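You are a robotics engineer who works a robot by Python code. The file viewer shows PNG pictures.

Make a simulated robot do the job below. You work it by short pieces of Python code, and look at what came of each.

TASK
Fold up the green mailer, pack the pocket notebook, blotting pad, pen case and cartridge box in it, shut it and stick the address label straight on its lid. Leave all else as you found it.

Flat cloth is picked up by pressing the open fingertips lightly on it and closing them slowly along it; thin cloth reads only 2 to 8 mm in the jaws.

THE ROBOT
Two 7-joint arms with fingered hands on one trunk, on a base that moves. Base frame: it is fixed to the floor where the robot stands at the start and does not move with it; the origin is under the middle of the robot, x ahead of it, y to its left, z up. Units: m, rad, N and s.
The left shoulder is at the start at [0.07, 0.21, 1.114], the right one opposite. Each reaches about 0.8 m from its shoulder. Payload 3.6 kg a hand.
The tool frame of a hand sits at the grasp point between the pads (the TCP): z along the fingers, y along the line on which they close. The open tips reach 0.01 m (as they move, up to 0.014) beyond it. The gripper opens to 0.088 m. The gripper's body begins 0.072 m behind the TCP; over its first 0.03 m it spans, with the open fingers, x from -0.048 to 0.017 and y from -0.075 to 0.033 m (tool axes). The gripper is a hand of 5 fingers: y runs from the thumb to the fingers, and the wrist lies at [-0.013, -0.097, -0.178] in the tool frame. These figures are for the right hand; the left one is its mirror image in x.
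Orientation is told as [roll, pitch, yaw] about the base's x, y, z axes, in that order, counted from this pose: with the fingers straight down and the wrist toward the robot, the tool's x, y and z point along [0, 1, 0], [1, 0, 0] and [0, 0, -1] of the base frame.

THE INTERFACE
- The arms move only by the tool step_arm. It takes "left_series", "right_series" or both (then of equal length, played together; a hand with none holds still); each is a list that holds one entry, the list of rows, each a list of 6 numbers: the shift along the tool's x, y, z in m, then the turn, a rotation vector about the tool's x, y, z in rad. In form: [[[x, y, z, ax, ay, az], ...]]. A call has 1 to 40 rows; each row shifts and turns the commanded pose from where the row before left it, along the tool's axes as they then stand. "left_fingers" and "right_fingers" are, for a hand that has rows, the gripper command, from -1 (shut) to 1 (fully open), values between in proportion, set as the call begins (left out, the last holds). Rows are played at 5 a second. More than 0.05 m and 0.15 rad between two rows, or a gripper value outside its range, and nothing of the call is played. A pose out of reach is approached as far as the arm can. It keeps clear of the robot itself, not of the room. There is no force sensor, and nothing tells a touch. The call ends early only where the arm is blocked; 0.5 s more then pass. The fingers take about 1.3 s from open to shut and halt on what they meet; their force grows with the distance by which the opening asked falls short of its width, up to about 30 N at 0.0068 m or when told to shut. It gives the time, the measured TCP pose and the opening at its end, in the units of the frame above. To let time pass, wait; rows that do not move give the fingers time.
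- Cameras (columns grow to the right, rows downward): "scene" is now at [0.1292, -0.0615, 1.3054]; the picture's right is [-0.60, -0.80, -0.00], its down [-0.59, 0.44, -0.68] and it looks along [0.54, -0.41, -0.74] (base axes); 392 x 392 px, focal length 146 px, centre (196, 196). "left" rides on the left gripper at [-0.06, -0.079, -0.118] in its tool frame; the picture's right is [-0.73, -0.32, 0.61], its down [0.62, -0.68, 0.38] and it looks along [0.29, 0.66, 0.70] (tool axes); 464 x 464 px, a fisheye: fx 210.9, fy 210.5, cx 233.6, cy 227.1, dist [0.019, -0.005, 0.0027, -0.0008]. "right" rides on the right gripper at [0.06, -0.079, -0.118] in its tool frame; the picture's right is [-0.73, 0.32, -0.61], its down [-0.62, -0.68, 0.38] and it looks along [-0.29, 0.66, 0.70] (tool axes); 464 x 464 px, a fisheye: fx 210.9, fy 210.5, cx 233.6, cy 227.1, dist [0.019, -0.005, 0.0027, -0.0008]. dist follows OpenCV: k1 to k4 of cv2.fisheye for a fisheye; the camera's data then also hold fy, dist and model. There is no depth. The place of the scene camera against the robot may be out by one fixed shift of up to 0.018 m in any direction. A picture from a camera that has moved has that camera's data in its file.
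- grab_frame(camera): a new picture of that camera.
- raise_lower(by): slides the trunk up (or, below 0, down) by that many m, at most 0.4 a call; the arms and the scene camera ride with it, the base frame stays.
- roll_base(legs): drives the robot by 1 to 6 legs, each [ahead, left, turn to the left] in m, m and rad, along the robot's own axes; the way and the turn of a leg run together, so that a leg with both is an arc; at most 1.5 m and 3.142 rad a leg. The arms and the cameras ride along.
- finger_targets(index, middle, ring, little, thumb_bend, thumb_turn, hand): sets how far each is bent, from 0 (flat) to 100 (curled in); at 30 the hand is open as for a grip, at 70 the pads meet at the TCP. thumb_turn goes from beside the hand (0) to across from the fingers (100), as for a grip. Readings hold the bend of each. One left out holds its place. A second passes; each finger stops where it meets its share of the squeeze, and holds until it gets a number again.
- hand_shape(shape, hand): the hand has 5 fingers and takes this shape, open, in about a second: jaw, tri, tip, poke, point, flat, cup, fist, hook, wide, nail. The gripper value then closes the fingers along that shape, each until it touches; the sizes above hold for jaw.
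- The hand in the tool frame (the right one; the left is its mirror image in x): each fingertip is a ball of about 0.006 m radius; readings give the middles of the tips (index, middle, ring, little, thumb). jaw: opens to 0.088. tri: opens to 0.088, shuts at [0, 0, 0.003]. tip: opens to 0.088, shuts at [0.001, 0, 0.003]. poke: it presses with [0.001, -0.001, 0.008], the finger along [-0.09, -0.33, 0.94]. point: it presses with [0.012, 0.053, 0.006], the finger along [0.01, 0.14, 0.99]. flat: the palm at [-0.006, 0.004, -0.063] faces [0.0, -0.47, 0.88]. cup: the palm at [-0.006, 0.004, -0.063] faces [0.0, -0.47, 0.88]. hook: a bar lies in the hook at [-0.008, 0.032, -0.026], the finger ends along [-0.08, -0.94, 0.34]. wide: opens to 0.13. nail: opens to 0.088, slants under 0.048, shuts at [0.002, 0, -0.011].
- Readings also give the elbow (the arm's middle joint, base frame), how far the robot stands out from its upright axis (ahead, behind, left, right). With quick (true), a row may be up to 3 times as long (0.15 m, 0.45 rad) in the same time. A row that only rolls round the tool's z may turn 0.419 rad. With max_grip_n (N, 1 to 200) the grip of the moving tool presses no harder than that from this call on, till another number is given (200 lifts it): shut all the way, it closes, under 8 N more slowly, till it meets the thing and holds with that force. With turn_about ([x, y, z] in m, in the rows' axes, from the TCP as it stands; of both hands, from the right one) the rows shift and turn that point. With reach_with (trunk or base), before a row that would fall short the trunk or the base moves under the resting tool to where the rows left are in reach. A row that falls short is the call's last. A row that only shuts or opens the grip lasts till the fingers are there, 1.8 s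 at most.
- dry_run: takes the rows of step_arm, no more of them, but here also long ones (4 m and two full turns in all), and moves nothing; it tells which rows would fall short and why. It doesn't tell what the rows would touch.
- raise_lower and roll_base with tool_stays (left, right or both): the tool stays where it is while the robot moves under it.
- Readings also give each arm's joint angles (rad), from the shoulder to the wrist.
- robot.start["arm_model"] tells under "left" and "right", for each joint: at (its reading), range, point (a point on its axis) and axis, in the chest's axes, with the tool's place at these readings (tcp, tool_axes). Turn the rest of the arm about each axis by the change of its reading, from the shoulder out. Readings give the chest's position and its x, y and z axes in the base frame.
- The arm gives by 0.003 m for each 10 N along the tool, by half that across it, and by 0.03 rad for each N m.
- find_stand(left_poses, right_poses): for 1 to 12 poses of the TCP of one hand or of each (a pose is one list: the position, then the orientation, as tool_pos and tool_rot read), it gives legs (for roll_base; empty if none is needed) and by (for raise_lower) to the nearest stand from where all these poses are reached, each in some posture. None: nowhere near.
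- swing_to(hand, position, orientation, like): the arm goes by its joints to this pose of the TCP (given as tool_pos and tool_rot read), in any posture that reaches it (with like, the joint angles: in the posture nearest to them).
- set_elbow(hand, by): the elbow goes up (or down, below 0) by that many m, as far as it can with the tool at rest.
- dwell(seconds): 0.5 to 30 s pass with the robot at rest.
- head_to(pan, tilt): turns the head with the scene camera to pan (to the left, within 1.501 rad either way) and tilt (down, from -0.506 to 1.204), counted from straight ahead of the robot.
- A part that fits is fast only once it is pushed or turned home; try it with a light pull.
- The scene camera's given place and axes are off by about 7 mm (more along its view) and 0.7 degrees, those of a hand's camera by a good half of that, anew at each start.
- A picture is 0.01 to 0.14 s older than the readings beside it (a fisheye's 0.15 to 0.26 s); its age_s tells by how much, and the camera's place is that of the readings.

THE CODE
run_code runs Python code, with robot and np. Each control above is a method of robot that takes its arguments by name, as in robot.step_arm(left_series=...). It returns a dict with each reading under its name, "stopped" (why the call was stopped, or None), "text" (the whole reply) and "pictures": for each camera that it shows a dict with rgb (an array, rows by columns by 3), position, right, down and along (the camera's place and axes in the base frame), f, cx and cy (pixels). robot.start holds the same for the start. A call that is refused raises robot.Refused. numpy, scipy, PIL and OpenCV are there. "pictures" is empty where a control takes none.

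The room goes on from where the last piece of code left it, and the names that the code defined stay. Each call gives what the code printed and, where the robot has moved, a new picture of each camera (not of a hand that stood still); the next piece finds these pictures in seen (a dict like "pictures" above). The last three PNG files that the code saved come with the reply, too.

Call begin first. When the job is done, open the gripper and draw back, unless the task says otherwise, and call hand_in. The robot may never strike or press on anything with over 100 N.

Request:
begin()

```text
The code runs in /workdir/runs/start0.
time_s: 0.0
left_tool_pos: [0.5112, -0.079, 1.1587]
left_tool_rot: [0.001, 0.003, 0.0]
left_grip_width: 0.0874
left_shape: jaw
left_bend: [30.0, 30.0, 30.0, 30.0, 30.0, 97.0]
left_fingertips: [[-0.0051, 0.0489, 0.0013], [0.0084, 0.05, 0.0027], [0.023, 0.0501, 0.0002], [0.0367, 0.0476, -0.016], [-0.0005, -0.0494, 0.0009]]
left_joint angles: [2.286, 0.082, -1.751, 1.415, -1.473, 1.408, -1.822]
left_elbow: [0.3023, 0.2077, 1.312]
right_tool_pos: [0.2153, -0.6464, 1.0064]
right_tool_rot: [0.002, 0.002, 0.001]
right_grip_width: 0.0877
right_shape: jaw
right_bend: [30.0, 30.0, 30.0, 30.0, 30.0, 97.0]
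right_fingertips: [[0.0049, 0.0487, 0.0029], [-0.0086, 0.0499, 0.0032], [-0.0231, 0.0503, 0.0], [-0.0364, 0.0475, -0.0155], [0.0003, -0.0498, 0.0017]]
right_joint angles: [1.218, 2.299, -1.307, 1.627, -0.911, 1.052, 2.379]
right_elbow: [-0.0968, -0.4554, 1.1846]
trunk travel left (down, up): [-0.65, 0.29]
robot x, y, heading: [0.0024, -0.0024, -0.001]
stands out: [0.574, 0.267, 0.271, 0.71]
chest position: [0.0017, -0.0029, 1.1135]
chest axes: [[1.0, 0.0, -0.0013], [0.0, 1.0, 0.0021], [0.0013, -0.0021, 1.0]]
head pan, tilt: [-0.649, 0.824]
at 0 s; pictures: scene, right, left
```

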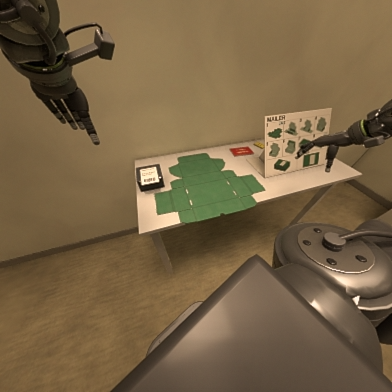

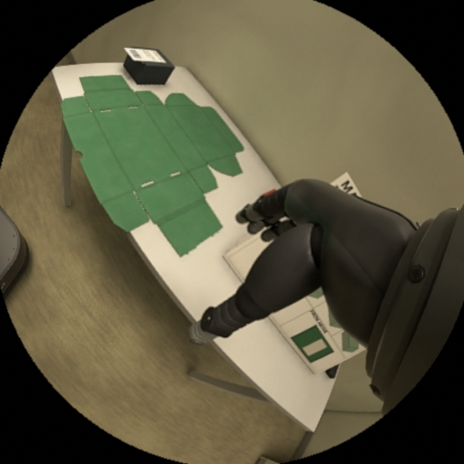

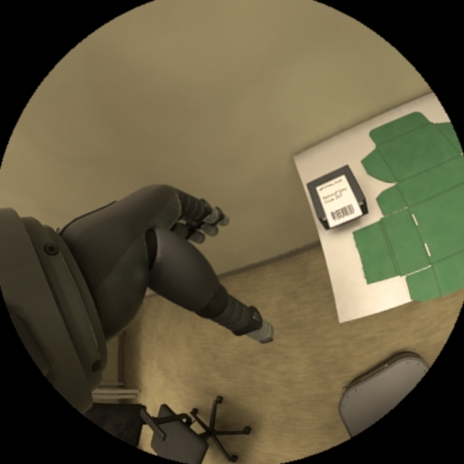

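```python
import cv2, json
from PIL import Image
print(robot.start.keys())
for k,v in robot.start.items():
    if k not in ('pictures','text'): print(k, v)
P=robot.start['pictures']
for c,p in P.items():
    print(c,{k:v for k,v in p.items() if k!='rgb'})
def save(img,name,s=1):
    im=Image.fromarray(img)
    if s!=1: im=im.resize((int(im.width*s),int(im.height*s)),Image.LANCZOS)
    im.save(name)
save(P['scene']['rgb'][90:260,120:380],'a.png',4)
save(P['right']['rgb'],'b.png',2.4)
```

```text
dict_keys(['stopped', 'text', 'time_s', 'left_tool_pos', 'left_tool_rot', 'left_grip_width', 'left_shape', 'left_bend', 'left_fingertips', 'left_joint angles', 'left_elbow', 'right_tool_pos', 'right_tool_rot', 'right_grip_width', 'right_shape', 'right_bend', 'right_fingertips', 'right_joint angles', 'right_elbow', 'trunk travel left (down, up)', 'robot x, y, heading', 'stands out', 'chest position', 'chest axes', 'head pan, tilt', 'pictures', 'arm_model'])
stopped None
time_s 0.0
left_tool_pos [0.5112, -0.079, 1.1587]
left_tool_rot [0.001, 0.003, 0.0]
left_grip_width 0.0874
left_shape jaw
left_bend [30.0, 30.0, 30.0, 30.0, 30.0, 97.0]
left_fingertips [[-0.0051, 0.0489, 0.0013], [0.0084, 0.05, 0.0027], [0.023, 0.0501, 0.0002], [0.0367, 0.0476, -0.016], [-0.0005, -0.0494, 0.0009]]
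left_joint angles [2.286, 0.082, -1.751, 1.415, -1.473, 1.408, -1.822]
left_elbow [0.3023, 0.2077, 1.312]
right_tool_pos [0.2153, -0.6464, 1.0064]
right_tool_rot [0.002, 0.002, 0.001]
right_grip_width 0.0877
right_shape jaw
right_bend [30.0, 30.0, 30.0, 30.0, 30.0, 97.0]
right_fingertips [[0.0049, 0.0487, 0.0029], [-0.0086, 0.0499, 0.0032], [-0.0231, 0.0503, 0.0], [-0.0364, 0.0475, -0.0155], [0.0003, -0.0498, 0.0017]]
right_joint angles [1.218, 2.299, -1.307, 1.627, -0.911, 1.052, 2.379]
right_elbow [-0.0968, -0.4554, 1.1846]
trunk travel left (down, up) [-0.65, 0.29]
robot x, y, heading [0.0024, -0.0024, -0.001]
stands out [0.574, 0.267, 0.271, 0.71]
chest position [0.0017, -0.0029, 1.1135]
chest axes [[1.0, 0.0, -0.0013], [0.0, 1.0, 0.0021], [0.0013, -0.0021, 1.0]]
head pan, tilt [-0.649, 0.824]
arm_model {'left': {'at': [2.28708, 0.0829, -1.75126, 1.41581, -1.47341, 1.40935, -1.8216], 'range': [[-1.15192, 2.96706], [-0.40143, 2.56563], [-2.56563, 2.56563], [0.03491, 2.51327], [-2.86234, 2.86234], [-1.41372, 1.41372], [-3.00197, 3.00197]], 'point': [[0.0686, 0.1447, -0.0001], [0.0686, 0.2126, -0.0002], [0.1377, 0.2204, 0.0601], [0.3041, 0.2099, 0.1984], [0.3522, 0.1276, 0.2197], [0.4103, -0.0616, 0.2242], [0.4434, -0.0618, 0.1803]], 'axis': [[0.0, -1.0, 0.0021], [-0.6575, 0.0016, 0.7534], [-0.7508, -0.0841, -0.6551], [0.6357, 0.1773, -0.7513], [-0.2931, 0.9558, -0.0224], [0.7726, 0.2506, 0.5833], [-0.603, 0.002, 0.7978]], 'slides': [False, False, False, False, False, False, False], 'tcp': [0.5074, -0.0747, 0.0465], 'tool_axes': [[-0.0007, 1.0, -0.0031], [1.0, 0.0007, 0.0014], [0.0014, -0.0031, -1.0]]}, 'right': {'at': [1.21876, 2.29912, -1.30708, 1.62717, -0.91141, 1.05226, 2.37906], 'range': [[-1.15192, 2.96706], [-0.40143, 2.56563], [-2.56563, 2.56563], [0.03491, 2.51327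], [-2.86234, 2.86234], [-1.41372, 1.41372], [-3.00197, 3.00197]], 'point': [[0.0686, -0.14, 0.0005], [0.0686, -0.208, 0.0007], [0.011, -0.2766, 0.0219], [-0.1009, -0.4554, 0.0713], [-0.0432, -0.534, 0.0766], [0.1152, -0.6528, 0.0738], [0.1484, -0.6529, 0.03]], 'axis': [[0.0, -1.0, 0.0021], [-0.3435, -0.002, -0.9391], [-0.6252, -0.7458, 0.2302], [0.1489, 0.1756, 0.9731], [0.8002, -0.5996, -0.0142], [0.5504, 0.7247, 0.4145], [0.6035, -0.0022, -0.7974]], 'slides': [False, False, False, False, False, False, False], 'tcp': [0.2125, -0.6407, -0.1039], 'tool_axes': [[-0.0005, 1.0, -0.0032], [1.0, 0.0005, 0.0021], [0.0021, -0.0032, -1.0]]}}
scene {'position': array([ 0.1292, -0.0615,  1.3054]), 'right': array([-0.6042, -0.7968, -0.0009]), 'down': array([-0.5854,  0.4447, -0.6779]), 'along': array([ 0.5405, -0.4091, -0.7352]), 'f': 145.5, 'cx': 196.0, 'cy': 196.0, 'age_s': 0.03}
right {'position': array([ 0.1358, -0.5849,  1.1237]), 'right': array([ 0.3234, -0.7271,  0.6056]), 'down': array([-0.6806, -0.6233, -0.3849]), 'along': array([ 0.6573, -0.2878, -0.6964]), 'f': 210.9, 'cx': 233.6, 'cy': 227.1, 'fy': 210.5, 'dist': array([ 0.019 , -0.005 ,  0.0027, -0.0008]), 'model': 'fisheye', 'age_s': 0.22}
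left {'position': array([ 0.431 , -0.1396,  1.277 ]), 'right': array([-0.3237, -0.726 , -0.6068]), 'down': array([-0.6826,  0.6232, -0.3817]), 'along': array([ 0.6553,  0.2906, -0.6973]), 'f': 210.9, 'cx': 233.6, 'cy': 227.1, 'fy': 210.5, 'dist': array([ 0.019 , -0.005 ,  0.0027, -0.0008]), 'model': 'fisheye', 'age_s': 0.248}
at 0 s; pictures: a.png, b.png
```

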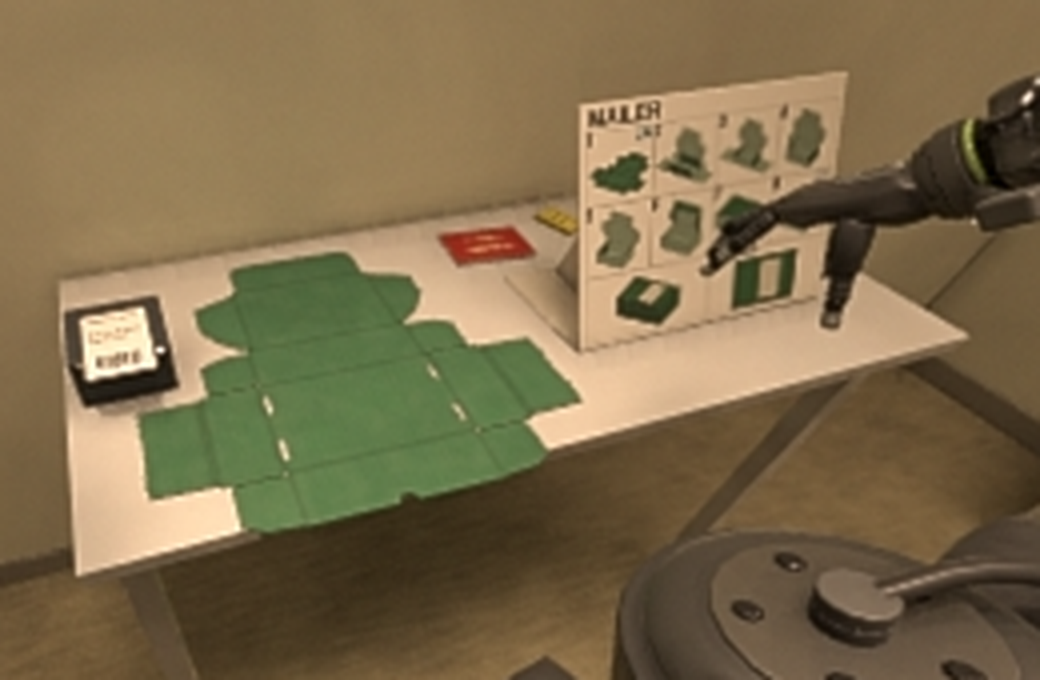

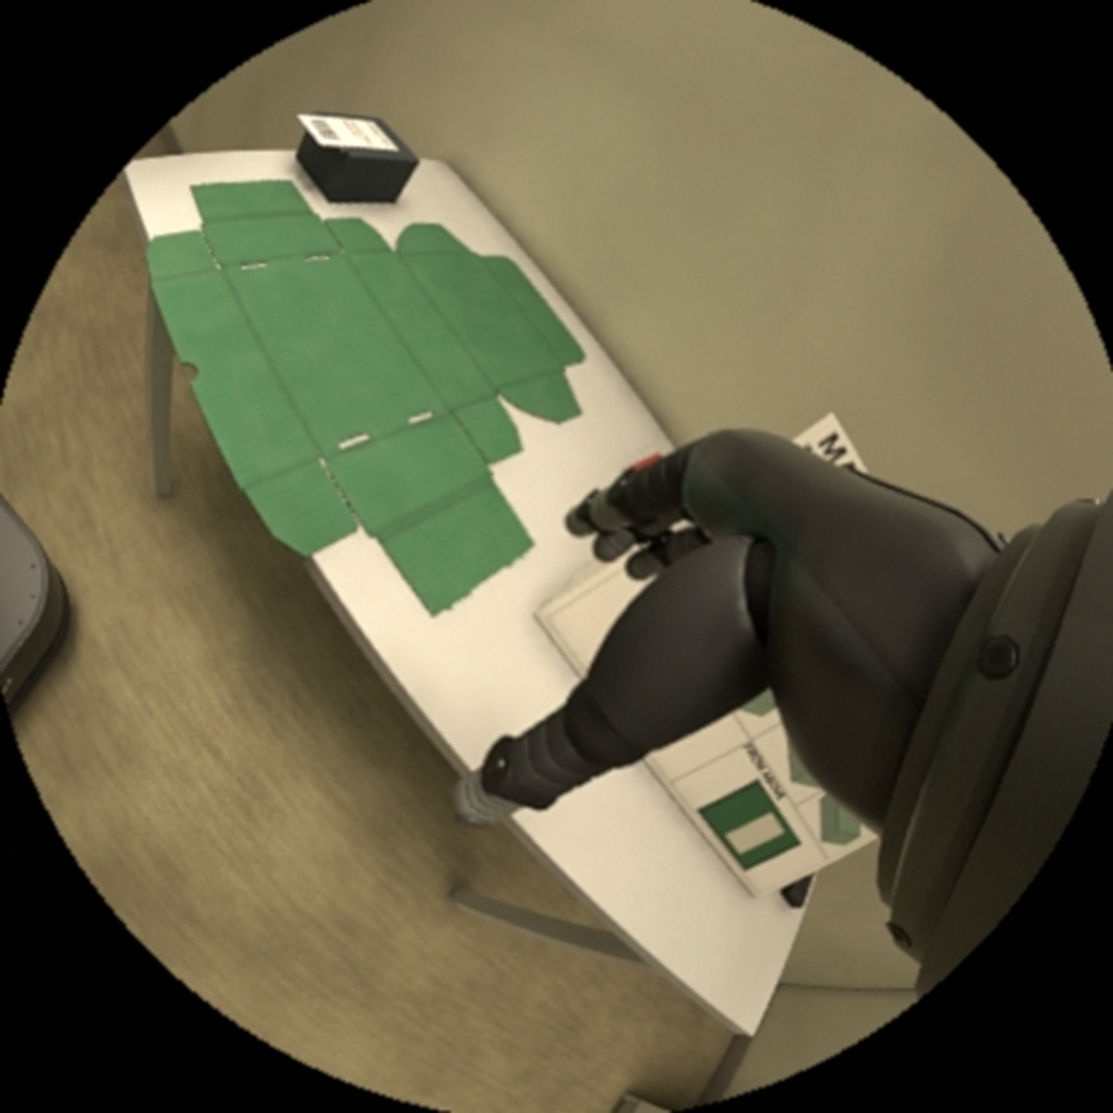

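```python
import time
from scipy.spatial.transform import Rotation as Rot
R0=np.array([[0,1,0],[1,0,0],[0,0,-1.]]).T
def rpy2R(rpy): return Rot.from_euler('xyz',rpy).as_matrix()@R0
def R2rpy(R): return Rot.from_matrix(R@R0.T).as_euler('xyz')
def camR(p):
    M=np.array([p['right'],p['down'],p['along']]).T
    U,_,V=np.linalg.svd(M); return U@V
def ray(p,u,v):
    x=(u-p['cx'])/p['f']; y=(v-p['cy'])/p.get('fy',p['f'])
    if p.get('model')=='fisheye':
        rd=np.hypot(x,y); k=p['dist']; th=rd
        for _ in range(20):
            th=rd/(1+k[0]*th**2+k[1]*th**4+k[2]*th**6+k[3]*th**8)
        d=np.array([np.sin(th)*x/max(rd,1e-9),np.sin(th)*y/max(rd,1e-9),np.cos(th)])
    else: d=np.array([x,y,1.])
    d=camR(p)@d
    return np.array(p['position']),d/np.linalg.norm(d)
def proj(p,X):
    X=np.atleast_2d(np.array(X,float)); c=(X-np.array(p['position']))@camR(p)
    if p.get('model')=='fisheye':
        r=np.hypot(c[:,0],c[:,1]); th=np.arctan2(r,c[:,2]); k=p['dist']
        rd=th*(1+k[0]*th**2+k[1]*th**4+k[2]*th**6+k[3]*th**8)
        x=rd*c[:,0]/np.maximum(r,1e-9); y=rd*c[:,1]/np.maximum(r,1e-9)
    else:
        z=np.where(c[:,2]>1e-3,c[:,2],1e-3)
        x=c[:,0]/z; y=c[:,1]/z
    return np.stack([p['cx']+p['f']*x,p['cy']+p.get('fy',p['f'])*y],1)
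def onz(p,u,v,z):
    o,d=ray(p,u,v); return o+d*(z-o[2])/d[2]
def tri(obs):
    A=np.zeros((3,3));b=np.zeros(3);rs=[]
    for p,u,v in obs:
        o,d=ray(p,u,v); M=np.eye(3)-np.outer(d,d); A+=M;b+=M@o; rs.append((o,M))
    X=np.linalg.solve(A,b)
    return X,[round(float(np.linalg.norm(M@(X-o))),4) for o,M in rs]
np.set_printoptions(precision=4,suppress=True,linewidth=160)
S,Rr,L=P['scene'],P['right'],P['left']
print(tri([(S,120+77/4,90+574/4),(Rr,125/2.4,163/2.4),(L,339,322)]))
print(tri([(S,120+59/4,90+283/4),(L,294,156)]))
print(tri([(S,120+968/4,90+336/4),(Rr,752/2.4,1035/2.4)]))
print(tri([(S,120+580/4,90+400/4),(Rr,433/2.4,615/2.4)]))
print(tri([(S,120+149/4,90+498/4),(Rr,191/2.4,186/2.4),(L,368,283)]))
print(tri([(S,120+580/4,90+104/4),(Rr,834/2.4,413/2.4)]))
print(robot.start['text'])
```

```text
(array([ 0.4758, -0.0576,  0.7842]), [0.0111, 0.0064, 0.0064])
(array([ 0.9261, -0.2258,  0.8189]), [0.0098, 0.0098])
(array([ 0.0791, -1.1168,  0.8264]), [0.0054, 0.0054])
(array([ 0.3284, -0.659 ,  0.7753]), [0.0086, 0.0086])
(array([ 0.5097, -0.1556,  0.7898]), [0.0126, 0.0077, 0.0081])
(array([ 0.5389, -0.7947,  1.0449]), [0.0025, 0.0025])
time_s: 0.0
left_tool_pos: [0.5112, -0.079, 1.1587]
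left_tool_rot: [0.001, 0.003, 0.0]
left_grip_width: 0.0874
left_shape: jaw
left_bend: [30.0, 30.0, 30.0, 30.0, 30.0, 97.0]
left_fingertips: [[-0.0051, 0.0489, 0.0013], [0.0084, 0.05, 0.0027], [0.023, 0.0501, 0.0002], [0.0367, 0.0476, -0.016], [-0.0005, -0.0494, 0.0009]]
left_joint angles: [2.286, 0.082, -1.751, 1.415, -1.473, 1.408, -1.822]
left_elbow: [0.3023, 0.2077, 1.312]
right_tool_pos: [0.2153, -0.6464, 1.0064]
right_tool_rot: [0.002, 0.002, 0.001]
right_grip_width: 0.0877
right_shape: jaw
right_bend: [30.0, 30.0, 30.0, 30.0, 30.0, 97.0]
right_fingertips: [[0.0049, 0.0487, 0.0029], [-0.0086, 0.0499, 0.0032], [-0.0231, 0.0503, 0.0], [-0.0364, 0.0475, -0.0155], [0.0003, -0.0498, 0.0017]]
right_joint angles: [1.218, 2.299, -1.307, 1.627, -0.911, 1.052, 2.379]
right_elbow: [-0.0968, -0.4554, 1.1846]
trunk travel left (down, up): [-0.65, 0.29]
robot x, y, heading: [0.0024, -0.0024, -0.001]
stands out: [0.574, 0.267, 0.271, 0.71]
chest position: [0.0017, -0.0029, 1.1135]
chest axes: [[1.0, 0.0, -0.0013], [0.0, 1.0, 0.0021], [0.0013, -0.0021, 1.0]]
head pan, tilt: [-0.649, 0.824]
at 0 s; pictures: none, as the robot has not moved
```

```python
from PIL import ImageDraw
class F: pass
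TH=-0.364; O=np.array([0.476,-0.058,0.0])
def Tm(): 
    c,s=np.cos(TH),np.sin(TH); return np.array([[c,-s,0],[s,c,0],[0,0,1]])
def t2b(p): return O+np.array(p,float)@Tm().T
def b2t(p): return (np.array(p,float)-O)@Tm()
def ortho(p,z,xr,yr,res=0.001,grid=0.05):
    xs=np.arange(xr[1],xr[0],-res); ys=np.arange(yr[1],yr[0],-res)
    Y,X=np.meshgrid(ys,xs)
    pts=t2b(np.stack([X.ravel(),Y.ravel(),np.full(X.size,z)],1))
    uv=proj(p,pts).astype(np.float32).reshape(X.shape+(2,))
    img=cv2.remap(p['rgb'],uv[...,0],uv[...,1],cv2.INTER_CUBIC)
    im=Image.fromarray(img); d=ImageDraw.Draw(im,'RGBA')
    if grid:
        for x in np.arange(np.ceil(xr[0]/grid)*grid,xr[1],grid):
            v=(xr[1]-x)/res; d.line([(0,v),(im.width,v)],fill=(0,0,255,60)); d.text((2,v-11),'%.2f'%x,fill=(0,0,255,255))
        for y in np.arange(np.ceil(yr[0]/grid)*grid,yr[1],grid):
            u=(yr[1]-y)/res; d.line([(u,0),(u,im.height)],fill=(0,0,255,60)); d.text((u+2,2),'%.2f'%y,fill=(0,0,255,255))
    return im
ortho(Rr,0.79,(-0.15,0.65),(-1.25,0.1),0.001,0.1).save('a.png')
ortho(S,0.79,(-0.15,0.65),(-1.25,0.1),0.001,0.1).save('b.png')
```

```text
at 0 s; pictures: a.png, b.png
```

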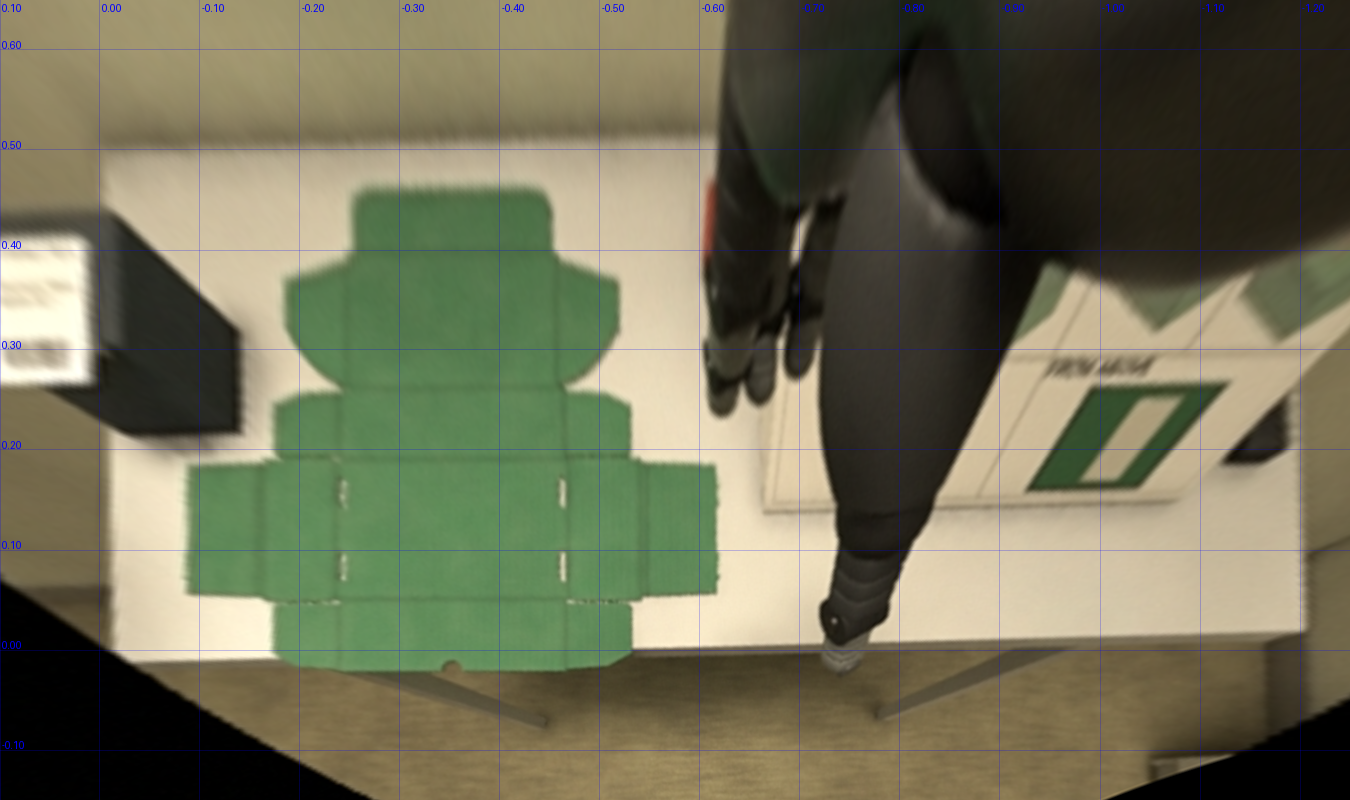

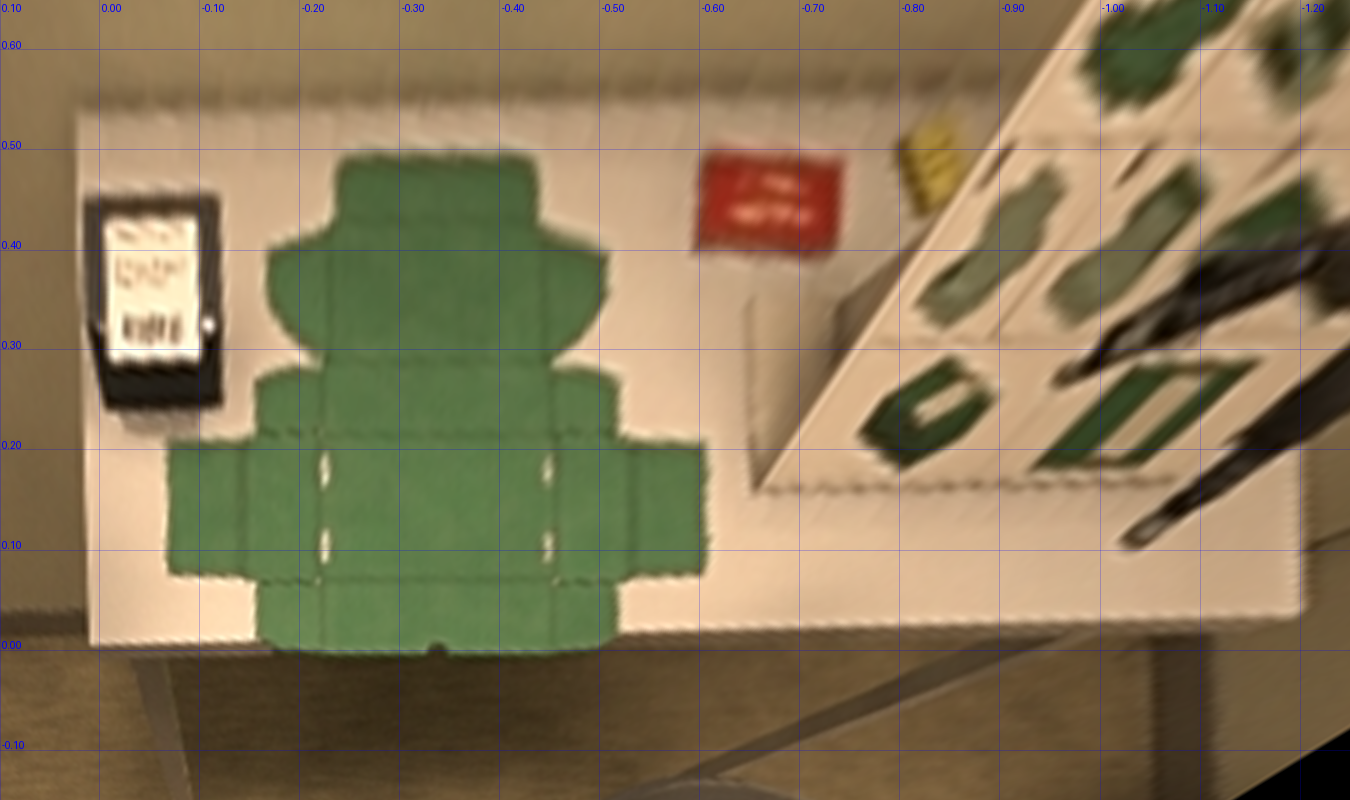

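```python
G=F(); G.r=robot.start; G.cmd={}
def meas(h,r=None):
    r=r or G.r
    return np.array(r[h+'_tool_pos'],float), rpy2R(r[h+'_tool_rot'])
def sync(h=None):
    for k in ([h] if h else ['left','right']): G.cmd[k]=meas(k)
sync()
def upd(r):
    G.r={**G.r,**r}
    if r.get('stopped'): print('STOPPED:',r['stopped'])
    return r
def Rb(Rt): return Tm()@Rt
def Rt_(Rb_): return Tm().T@Rb_
def cur(h):
    p,R=G.cmd[h]; return b2t(p),Rt_(R)
def mt(h):
    p,R=meas(h); return b2t(p),Rt_(R)
def E(roll=0,pitch=0,yaw=0): return rpy2R(np.radians([roll,pitch,yaw]))
def interp(p0,Ra,p1,Rb_,n):
    rv=Rot.from_matrix(Ra.T@Rb_).as_rotvec()
    return [(p0+(p1-p0)*i/n, Ra@Rot.from_rotvec(rv*i/n).as_matrix()) for i in range(1,n+1)]
def nsteps(p0,Ra,p1,R1,v,w):
    return max(1,int(np.ceil(max(np.linalg.norm(p1-p0)/v,Rot.from_matrix(Ra.T@R1).magnitude()/w)-1e-9)))
def torows(start,poses):
    p,R=start; rows=[]
    for q,Q in poses:
        rows.append([float(x) for x in np.r_[R.T@(q-p),Rot.from_matrix(R.T@Q).as_rotvec()]]); p,R=q,Q
    return rows
def densify(h,wps,v=0.035,w=0.12):
    p,R=cur(h); out=[]
    for wp in wps:
        q,Q=wp; q=p if q is None else np.array(q,float); Q=R if Q is None else Q
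        out+=interp(p,R,q,Q,nsteps(p,R,q,Q,v,w)); p,R=q,Q
    return out
def status(hs=('left','right')):
    for h in hs:
        p,R=mt(h); c,C=cur(h)
        print(h,'t-pos',p,'rpy',np.degrees(R2rpy(R)).round(1),'err mm',((p-c)*1000).round(1),'rot err',np.degrees(Rot.from_matrix(R@C.T).as_rotvec()).round(1),'w',G.r[h+'_grip_width'],'q',G.r[h+'_joint angles'],'elb',b2t(G.r[h+'_elbow']).round(2))
def play(paths,fingers={},quiet=False,**kw):
    n=max(len(v) for v in paths.values())
    paths={h:list(v)+[v[-1]]*(n-len(v)) for h,v in paths.items()}
    r=None
    for i in range(0,n,40):
        a=dict(kw)
        for h,v in paths.items():
            a[h+'_series']=[torows(cur(h),v[i:i+40])]
            if h in fingers: a[h+'_fingers']=fingers[h]
        r=upd(robot.step_arm(**a))
        for h,v in paths.items():
            q,Q=v[i:i+40][-1]; G.cmd[h]=(t2b(q),Rb(Q))
        if r.get('stopped'):
            print(r['text'][:600]); status(paths.keys())
            for h in paths: sync(h)
            return r
    if not quiet: status(paths.keys())
    return r
def go(h,*wps,v=0.035,w=0.12,f=None,**kw):
    return play({h:densify(h,wps,v,w)},{} if f is None else {h:f},**kw)
def dry(h,*wps):
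    ps=densify(h,wps,10,10)
    r=robot.dry_run(**{h+'_series':[torows(cur(h),ps)]}); print(r['text'][:900]); return r
status()
p,R=cur('right')
r=go('right',([-0.05,-0.6,1.15],E(0,0,0)))
print(r['text']); print(r['pictures'].keys())
```

```text
left t-pos [ 0.0404 -0.0071  1.1587] rpy [ 0.1  0.2 20.9] err mm [0. 0. 0.] rot err [0. 0. 0.] w 0.0874 q [2.286, 0.082, -1.751, 1.415, -1.473, 1.408, -1.822] elb [-0.26  0.19  1.31]
right t-pos [-0.0341 -0.6427  1.0064] rpy [ 0.1  0.1 20.9] err mm [0. 0. 0.] rot err [0. 0. 0.] w 0.0877 q [1.218, 2.299, -1.307, 1.627, -0.911, 1.052, 2.379] elb [-0.39 -0.58  1.18]
right t-pos [-0.0538 -0.5975  1.1528] rpy [-0.1 -0.2  0.2] err mm [-3.8  2.5  2.8] rot err [-0.1 -0.2  0.2] w 0.0877 q [0.939, 2.543, -0.885, 1.766, -0.881, 1.086, 2.932] elb [-0.43 -0.53  1.27]
time_s: 2.6
left_tool_pos: [0.5108, -0.0789, 1.159]
left_tool_rot: [0.001, 0.003, 0.0]
left_grip_width: 0.0874
left_shape: jaw
left_bend: [30.0, 30.0, 30.0, 30.0, 30.0, 97.0]
left_fingertips: [[-0.0051, 0.0489, 0.0013], [0.0084, 0.05, 0.0027], [0.023, 0.0501, 0.0002], [0.0367, 0.0476, -0.016], [-0.0005, -0.0494, 0.0009]]
left_joint angles: [2.288, 0.08, -1.751, 1.414, -1.471, 1.412, -1.824]
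left_elbow: [0.3023, 0.2077, 1.312]
right_tool_pos: [0.213, -0.5972, 1.1528]
right_tool_rot: [-0.001, -0.003, -0.36]
right_grip_width: 0.0877
right_shape: jaw
right_bend: [30.0, 30.0, 30.0, 30.0, 30.0, 97.0]
right_fingertips: [[0.0049, 0.0487, 0.0029], [-0.0086, 0.0499, 0.0032], [-0.0231, 0.0503, 0.0], [-0.0364, 0.0475, -0.0155], [0.0003, -0.0498, 0.0017]]
right_joint angles: [0.939, 2.543, -0.885, 1.766, -0.881, 1.086, 2.932]
right_elbow: [-0.1128, -0.4019, 1.2735]
right joints allow a turn about the tool's z of: [0.0, -0.698]
trunk travel left (down, up): [-0.65, 0.29]
robot x, y, heading: [0.0024, -0.0024, -0.001]
stands out: [0.574, 0.267, 0.272, 0.656]
chest position: [0.0017, -0.0026, 1.1133]
chest axes: [[1.0, 0.0, -0.0012], [0.0, 1.0, 0.0018], [0.0012, -0.0018, 1.0]]
head pan, tilt: [-0.649, 0.824]
dict_keys([])
at 3 s; pictures: scene, right
```

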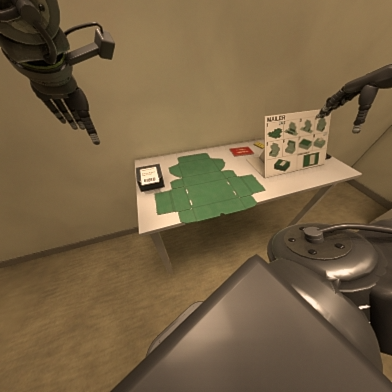

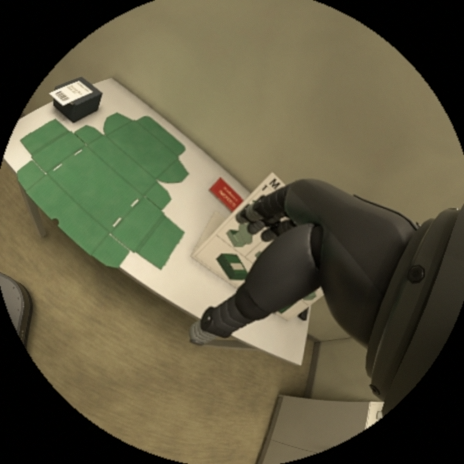

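```python
AM=robot.start['arm_model']
def rotm(a,t):
    K=np.array([[0,-a[2],a[1]],[a[2],0,-a[0]],[-a[1],a[0],0]]); return np.eye(3)+np.sin(t)*K+(1-np.cos(t))*K@K
MD={}
for h in AM:
    m=AM[h]; ax=np.array(m['axis']); ax/=np.linalg.norm(ax,axis=1)[:,None]
    U,_,V=np.linalg.svd(np.array(m['tool_axes']).T)
    MD[h]=dict(at=np.array(m['at']),pt=np.array(m['point']),ax=ax,tcp=np.array(m['tcp']),R=U@V,rng=np.array(m['range']))
def fk(h,q):
    m=MD[h]; R=np.eye(3); t=np.zeros(3); pts=[];axs=[]
    for i in range(7):
        pts.append(R@m['pt'][i]+t); axs.append(R@m['ax'][i])
        Ri=rotm(m['ax'][i],q[i]-m['at'][i]); ti=m['pt'][i]-Ri@m['pt'][i]
        t=R@ti+t; R=R@Ri
    return R@m['tcp']+t,R@m['R'],np.array(pts),np.array(axs)
def chest():
    return np.array(G.r['chest position']),np.array(G.r['chest axes']).T
for h in ('left','right'):
    p,R,pts,axs=fk(h,G.r[h+'_joint angles']); c,C=chest()
    print(h,c+C@p,G.r[h+'_tool_pos'],R2rpy(C@R),G.r[h+'_tool_rot'])
    p,R,pts,axs=fk(h,np.zeros(7)); print(p,'\n',R,'\n',pts,'\n',axs)
ims=[]
for pan,tilt in [(-1.45,0.6),(0.9,0.6),(-0.9,0.55)]:
    upd(robot.head_to(pan=pan,tilt=tilt)); r=robot.grab_frame(camera='scene'); ims.append(r['pictures']['scene']['rgb'])
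save(np.hstack(ims),'a.png',1.3)
```

```text
left [ 0.5083 -0.0779  1.159 ] [0.5108, -0.0789, 1.159] [ 0.002   0.0015 -0.0007] [0.001, 0.003, 0.0]
[ 0.0399  0.1984 -0.7985] 
 [[-0.      0.7994 -0.6008]
 [ 1.     -0.0013 -0.0018]
 [-0.0023 -0.6008 -0.7994]] 
 [[ 0.0686  0.1447 -0.0001]
 [ 0.0686  0.2126 -0.0003]
 [ 0.0688  0.2125 -0.0923]
 [ 0.0982  0.212  -0.3069]
 [ 0.0692  0.2118 -0.4002]
 [ 0.0694  0.2113 -0.5982]
 [ 0.0694  0.2112 -0.6532]] 
 [[ 0.     -1.      0.0021]
 [ 1.      0.      0.0012]
 [-0.0013  0.0022  1.    ]
 [-0.     -1.      0.0022]
 [-0.0013  0.0022  1.    ]
 [ 0.0001 -1.      0.0022]
 [-0.0013  0.0022  1.    ]]
right [ 0.2128 -0.5959  1.1536] [0.213, -0.5972, 1.1528] [-0.002  -0.0056 -0.3646] [-0.001, -0.003, -0.36]
[ 0.04   -0.1972 -0.7978] 
 [[ 0.      0.7995 -0.6007]
 [ 1.     -0.0014 -0.0019]
 [-0.0023 -0.6007 -0.7995]] 
 [[ 0.0686 -0.14    0.0005]
 [ 0.0687 -0.208   0.0007]
 [ 0.0688 -0.2083 -0.0914]
 [ 0.0982 -0.2088 -0.306 ]
 [ 0.0692 -0.2089 -0.3993]
 [ 0.0694 -0.2093 -0.5973]
 [ 0.0695 -0.2094 -0.6523]] 
 [[ 0.     -1.      0.0021]
 [-1.     -0.     -0.0014]
 [ 0.0013 -0.0022 -1.    ]
 [-0.     -1.      0.0022]
 [ 0.0013 -0.0023 -1.    ]
 [ 0.     -1.      0.0022]
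 [ 0.0014 -0.0023 -1.    ]]
at 9 s; pictures: scene, a.png
```

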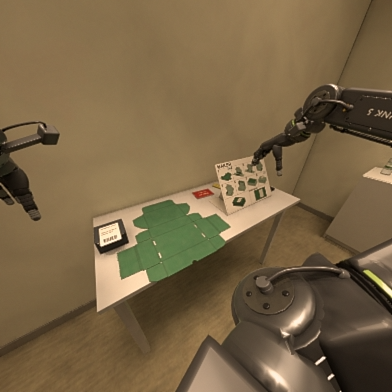

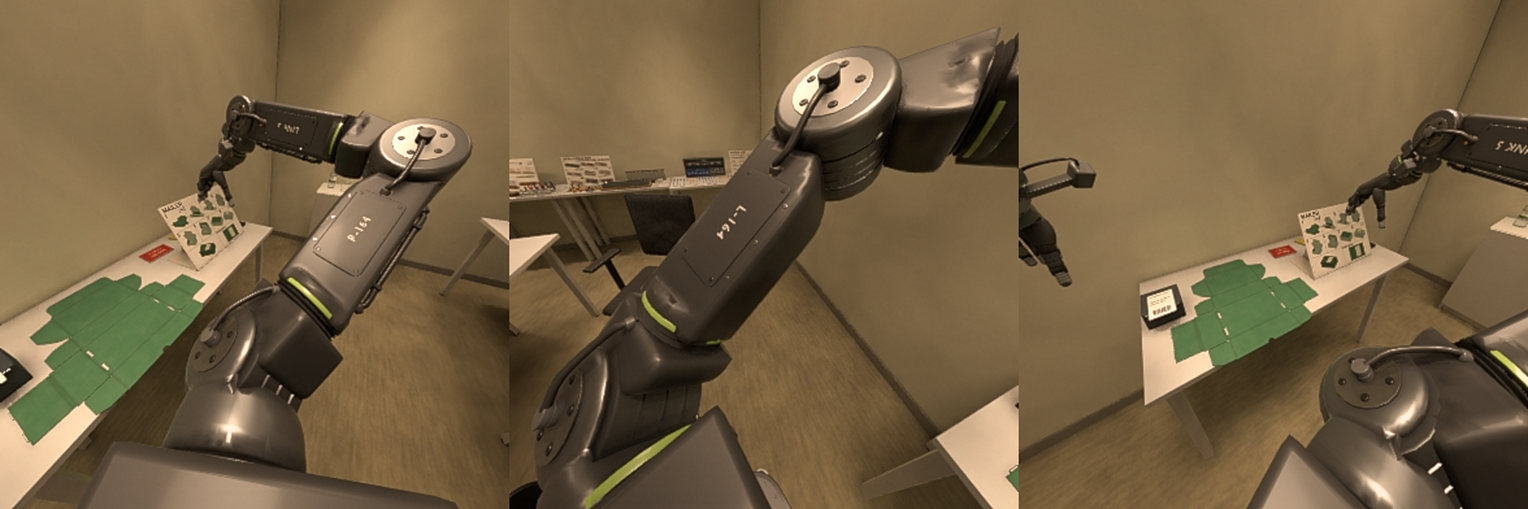

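```python
def ik(h,p,R,q0,iters=100,margin=0.03,center=0.0):
    m=MD[h]; lo=m['rng'][:,0]+margin; hi=m['rng'][:,1]-margin; q=np.clip(np.array(q0,float),lo,hi)
    for it in range(iters):
        t,Q,pts,axs=fk(h,q)
        e=np.r_[p-t,0.3*Rot.from_matrix(R@Q.T).as_rotvec()]
        if np.linalg.norm(e)<2e-4 and (center==0 or it>25): return q,True
        J=np.vstack([np.cross(axs,t-pts).T,0.3*axs.T])
        act=np.ones(7)
        for _ in range(3):
            Ja=J*act
            Jp=Ja.T@np.linalg.inv(Ja@Ja.T+1e-4*np.eye(6))
            dq=Jp@e
            if center and it<25:
                g=-((q-(lo+hi)/2)/((hi-lo)/2))**5*center
                dq+=(np.eye(7)-Jp@Ja)@(g*act)
            bad=((q<=lo+1e-6)&(dq<0))|((q>=hi-1e-6)&(dq>0))
            if not bad.any(): break
            act[bad]=0
        s=np.abs(dq).max()
        if s>0.4: dq*=0.4/s
        q=np.clip(q+dq,lo,hi)
    return q,False
def tochest(pt,Rt,ch=None):
    # ch: (x_t,y_t,z,heading_t) or None for the present one
    if ch is None:
        c,C=chest(); return C.T@(t2b(pt)-c),C.T@Rb(Rt)
    C=rotm([0,0,1],ch[3]); return C.T@(np.array(pt)-np.array(ch[:3])),C.T@Rt
def marg(h,q):
    r=MD[h]['rng']; return np.minimum(q-r[:,0],r[:,1]-q).min()
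rng=np.random.default_rng(0)
def iks(h,pt,Rt,ch=None,n=12):
    p,R=tochest(pt,Rt,ch); out=[]
    r=MD[h]['rng']
    for i in range(n):
        q,ok=ik(h,p,R,rng.uniform(r[:,0],r[:,1]),center=0.3)
        if ok and not any(np.abs(q-o).max()<0.3 for o in out): out.append(q)
    out.sort(key=lambda q:-marg(h,q)); return out
for h,s in (('left',1),('right',-1)):
    for q in iks(h,[0.45,0.2*s,-0.15],E(0,0,0),(0,0,0,0),20):
        print(h,q.round(2),round(marg(h,q),2),fk(h,q)[2][3].round(2))
    print()
    for q in iks(h,[0.45,0.12*s,-0.35],E(0,0,0),(0,0,0,0),20):
        print(h,q.round(2),round(marg(h,q),2),fk(h,q)[2][3].round(2))
    print()
```

```text
left [-0.62  2.29  0.58  2.35  1.14 -0.91  1.54] 0.17 [0.21 0.43 0.16]
left [-0.63  2.28  0.59  2.35 -2.    0.91 -1.6 ] 0.17 [0.21 0.43 0.16]
left [ 2.02  1.09 -1.96  2.34  1.09 -1.25  1.35] 0.17 [0.22 0.47 0.06]
left [ 1.97  1.1  -1.91  2.35 -2.06  1.27 -1.8 ] 0.15 [0.22 0.47 0.05]

left [ 1.1   0.79 -1.66  2.13  0.41 -1.33  1.53] 0.08 [ 0.28  0.41 -0.11]

right [-0.62  2.27  0.57  2.35  1.14 -0.9   1.53] 0.17 [ 0.21 -0.43  0.16]
right [-0.61  2.28  0.56  2.35 -2.01  0.89 -1.61] 0.17 [ 0.21 -0.43  0.16]
right [ 1.98  1.11 -1.92  2.34 -2.06  1.26 -1.81] 0.16 [ 0.22 -0.47  0.06]
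right [ 1.94  1.12 -1.88  2.34  1.08 -1.27  1.32] 0.14 [ 0.22 -0.47  0.05]

right [ 1.46  0.72 -2.07  2.13 -2.67  1.2  -1.34] 0.19 [ 0.31 -0.39 -0.04]
right [ 1.32  0.76 -1.91  2.13  0.45 -1.25  1.69] 0.16 [ 0.3  -0.4  -0.07]
at 9 s; pictures: none, as the robot has not moved
```

```python
def swing(h,pt,Rt,like=None):
    a=dict(hand=h,position=[float(x) for x in t2b(pt)],orientation=[float(x) for x in R2rpy(Rb(Rt))])
    if like is not None: a['like']=[float(x) for x in like]
    r=upd(robot.swing_to(**a))
    if r.get('stopped'): sync(h)
    else: G.cmd[h]=(t2b(pt),Rb(Rt))
    status([h]); return r
def lift(by,**kw):
    r=upd(robot.raise_lower(by=by,**kw)); sync(); return r
def basepose():
    x,y,th=G.r['robot x, y, heading']; p=b2t([x,y,0]); return p[0],p[1],th-TH
def drive(x,y,th=0,**kw):
    X,Y,T=basepose(); d=np.array([x-X,y-Y]); dth=th-T
    legs=[]
    if abs(dth)>0.01: legs.append([0,0,float(dth)]); T=th
    c,s=np.cos(T),np.sin(T)
    if np.linalg.norm(d)>0.003: legs.append([float(c*d[0]+s*d[1]),float(-s*d[0]+c*d[1]),0])
    r=upd(robot.roll_base(legs=legs,**kw)); sync(); print('base',np.round(basepose(),4),'chest',b2t(G.r['chest position'])); return r
lift(0.12)
Rh=Rt_(E(0,-20,0))
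swing('right',b2t([0.45,-0.28,1.2]),Rh,[1.98,1.11,-1.92,2.34,-2.06,1.26,-1.81])
swing('left',b2t([0.45,0.28,1.2]),Rh,[1.98,1.11,-1.92,2.34,-2.06,1.26,-1.81])
upd(robot.head_to(pan=0,tilt=0.75))
```

```text
right t-pos [ 0.0546 -0.2173  1.2014] rpy [  0.2 -20.1  21. ] err mm [-0.1 -0.6  1.4] rot err [0.2 0.  0.3] w 0.0876 q [1.958, 1.485, -1.548, 2.449, -2.072, 1.248, -2.098] elb [-0.17 -0.55  1.26]
left t-pos [-0.1441  0.3071  1.2   ] rpy [  0.1 -19.8  20.8] err mm [0.5 0.5 0. ] rot err [ 0.   0.3 -0. ] w 0.0874 q [2.162, 1.485, -1.766, 2.443, -2.072, 1.229, -2.094] elb [-0.54  0.41  1.27]
at 20 s; pictures: scene, right, left
```

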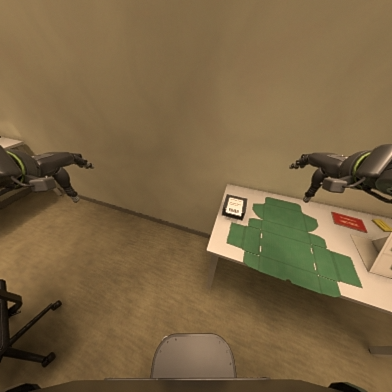

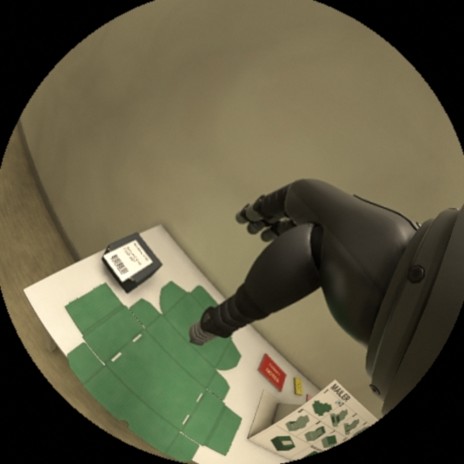

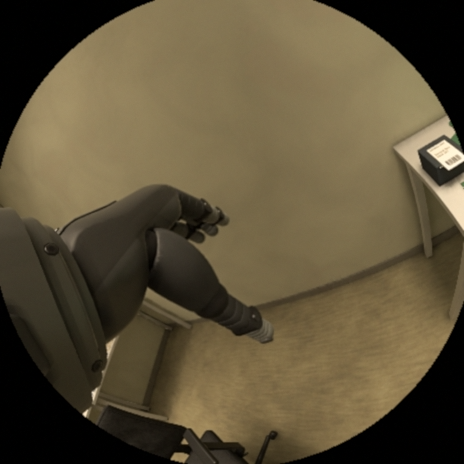

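```python
drive(-0.45,-0.70,0)
status()
```

```text
base [-0.4547 -0.6865  0.016 ] chest [-0.446  -0.6843  1.2388]
left t-pos [-0.0025 -0.3962  1.1988] rpy [ -0.  -19.8   0.9] err mm [0. 0. 0.] rot err [0. 0. 0.] w 0.0874 q [2.161, 1.487, -1.766, 2.445, -2.072, 1.229, -2.094] elb [-0.34 -0.17  1.26]
right t-pos [ 0.0064 -0.9553  1.2022] rpy [  0.1 -20.1   1. ] err mm [0. 0. 0.] rot err [0. 0. 0.] w 0.0876 q [2.016, 1.489, -1.616, 2.447, -2.077, 1.236, -2.094] elb [-0.32 -1.2   1.26]
at 25 s; pictures: scene, right, left
```

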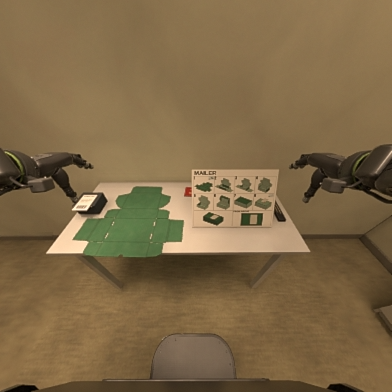

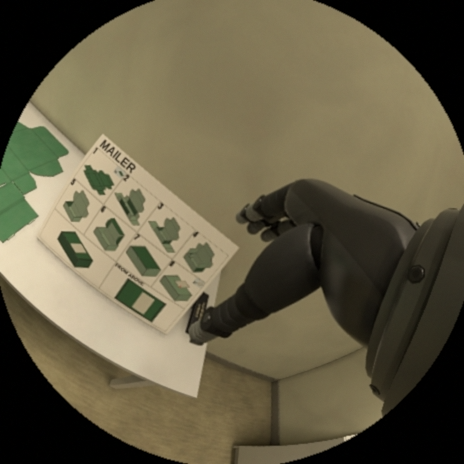

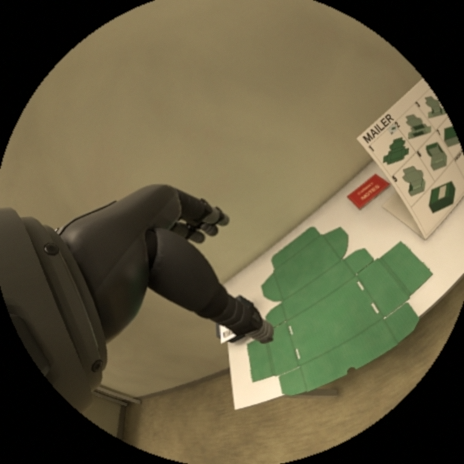

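```python
def rect(p,o,ex,ey,w,h,res):
    # plane with origin o (top left), ex to the right, ey down (table frame)
    us=np.arange(0,w,res); vs=np.arange(0,h,res); U,V=np.meshgrid(us,vs)
    pts=np.array(o)+U.reshape(-1,1)*np.array(ex)+V.reshape(-1,1)*np.array(ey)
    uv=proj(p,t2b(pts)).astype(np.float32).reshape(U.shape+(2,))
    return cv2.remap(p['rgb'],uv[...,0],uv[...,1],cv2.INTER_CUBIC)
def trit(obs):
    X,e=tri(obs); return b2t(X),e
S,Rr,L=seen['scene'],seen['right'],seen['left']
V1=dict(seen)
TL=trit([(S,192,169.5),(Rr,103,134),(L,358,137)]);TR=trit([(S,279,170),(Rr,239,246)]);BL=trit([(S,192.5,227),(Rr,38,238),(L,425,239)]);BR=trit([(S,272,227),(Rr,165,334)])
print(TL,TR,BL,BR,sep='\n')
ex=TR[0]-TL[0];w=np.linalg.norm(ex);ex/=w;ey=BL[0]-TL[0];h=np.linalg.norm(ey);ey/=h
CARD=(TL[0]-0.01*ex-0.01*ey,ex,ey,w+0.02,h+0.02)
save(rect(Rr,*CARD,0.0004),'a.png')
```

```text
(array([ 0.2884, -0.6583,  1.053 ]), [0.009, 0.0056, 0.004])
(array([ 0.3329, -1.0863,  1.0341]), [0.0008, 0.0008])
(array([ 0.1455, -0.6633,  0.7909]), [0.011, 0.0082, 0.0031])
(array([ 0.1415, -1.0653,  0.8137]), [0.0054, 0.0054])
at 25 s; pictures: a.png
```

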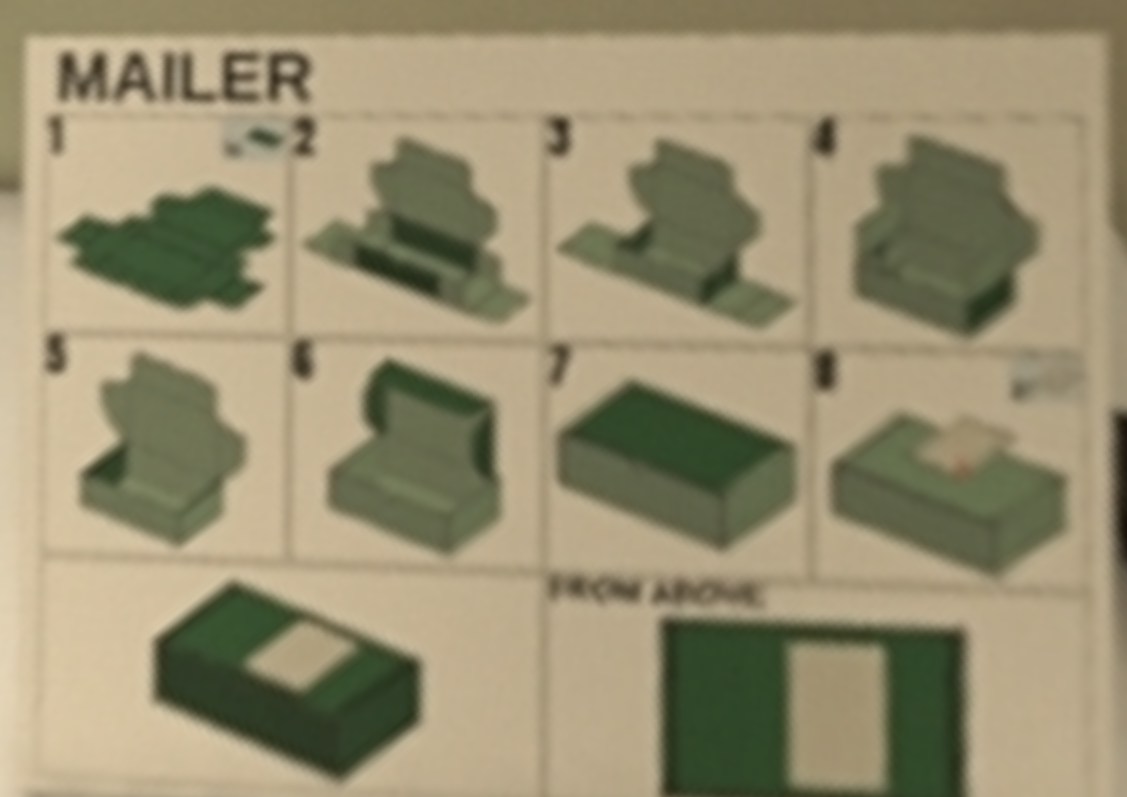

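```python
def grab(c):
    return robot.grab_frame(camera=c)['pictures'][c]
r=go('right',([0.03,-0.98,0.97],E(0,-8,0)))
p=grab('right'); V2=p
c=CARD
save(rect(p,c[0]-0.01*c[2],c[1],c[2],c[3],c[4]+0.03,0.0004),'a.png')
```

```text
right t-pos [ 0.0314 -0.981   0.9659] rpy [ 0.2 -8.1  0.1] err mm [ 1.4 -1.  -4.1] rot err [ 0.2 -0.1  0.1] w 0.0876 q [1.522, 1.384, -1.929, 2.206, -2.63, 0.86, -1.843] elb [-0.29 -1.19  1.23]
at 27 s; pictures: scene, right, a.png
```

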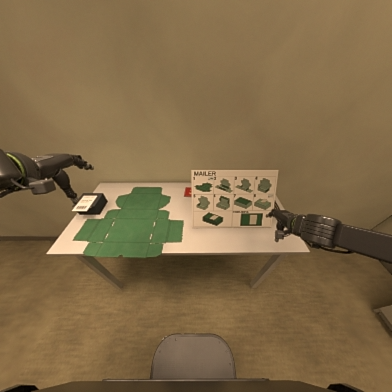

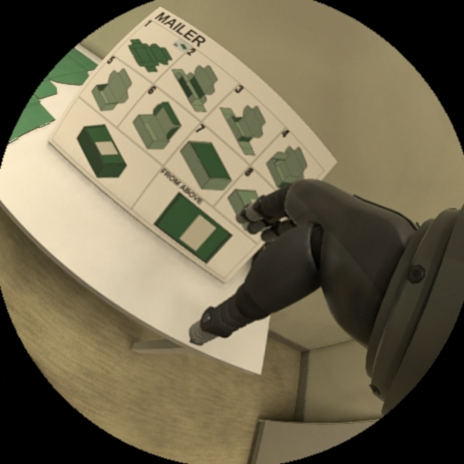

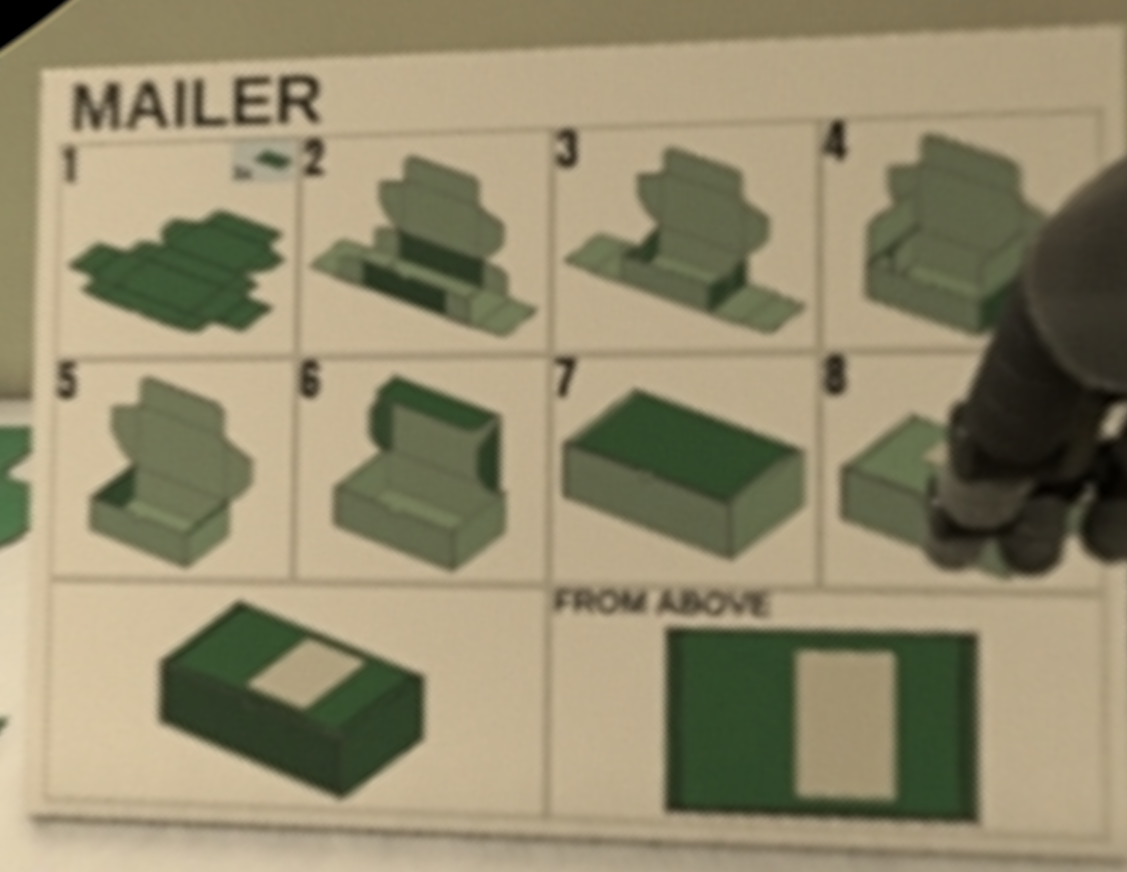

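```python
go('right',([0.01,-0.96,1.22],E(0,-10,0)))
lift(0.08)
drive(-0.28,-0.72,0)
go('right',([0.28,-0.98,1.2],E(0,15,0)))
upd(robot.head_to(pan=0,tilt=0.9))
```

```text
right t-pos [ 0.0104 -0.9635  1.2174] rpy [ 0.2 -9.7 -0. ] err mm [ 0.4 -3.5 -2.6] rot err [0.2 0.3 0. ] w 0.0876 q [2.079, 1.37, -1.562, 2.262, -1.813, 1.391, -2.213] elb [-0.29 -1.19  1.27]
base [-0.266  -0.7167 -0.001 ] chest [-0.2596 -0.719   1.3126]
right t-pos [ 0.2783 -0.9796  1.2053] rpy [-0.2 14.7 -0.1] err mm [-1.7  0.4  5.3] rot err [-0.2 -0.3 -0.1] w 0.0876 q [2.07, 0.93, -1.963, 1.695, -1.546, 1.26, -2.393] elb [-0.02 -1.16  1.4 ]
at 36 s; pictures: scene, right, left
```

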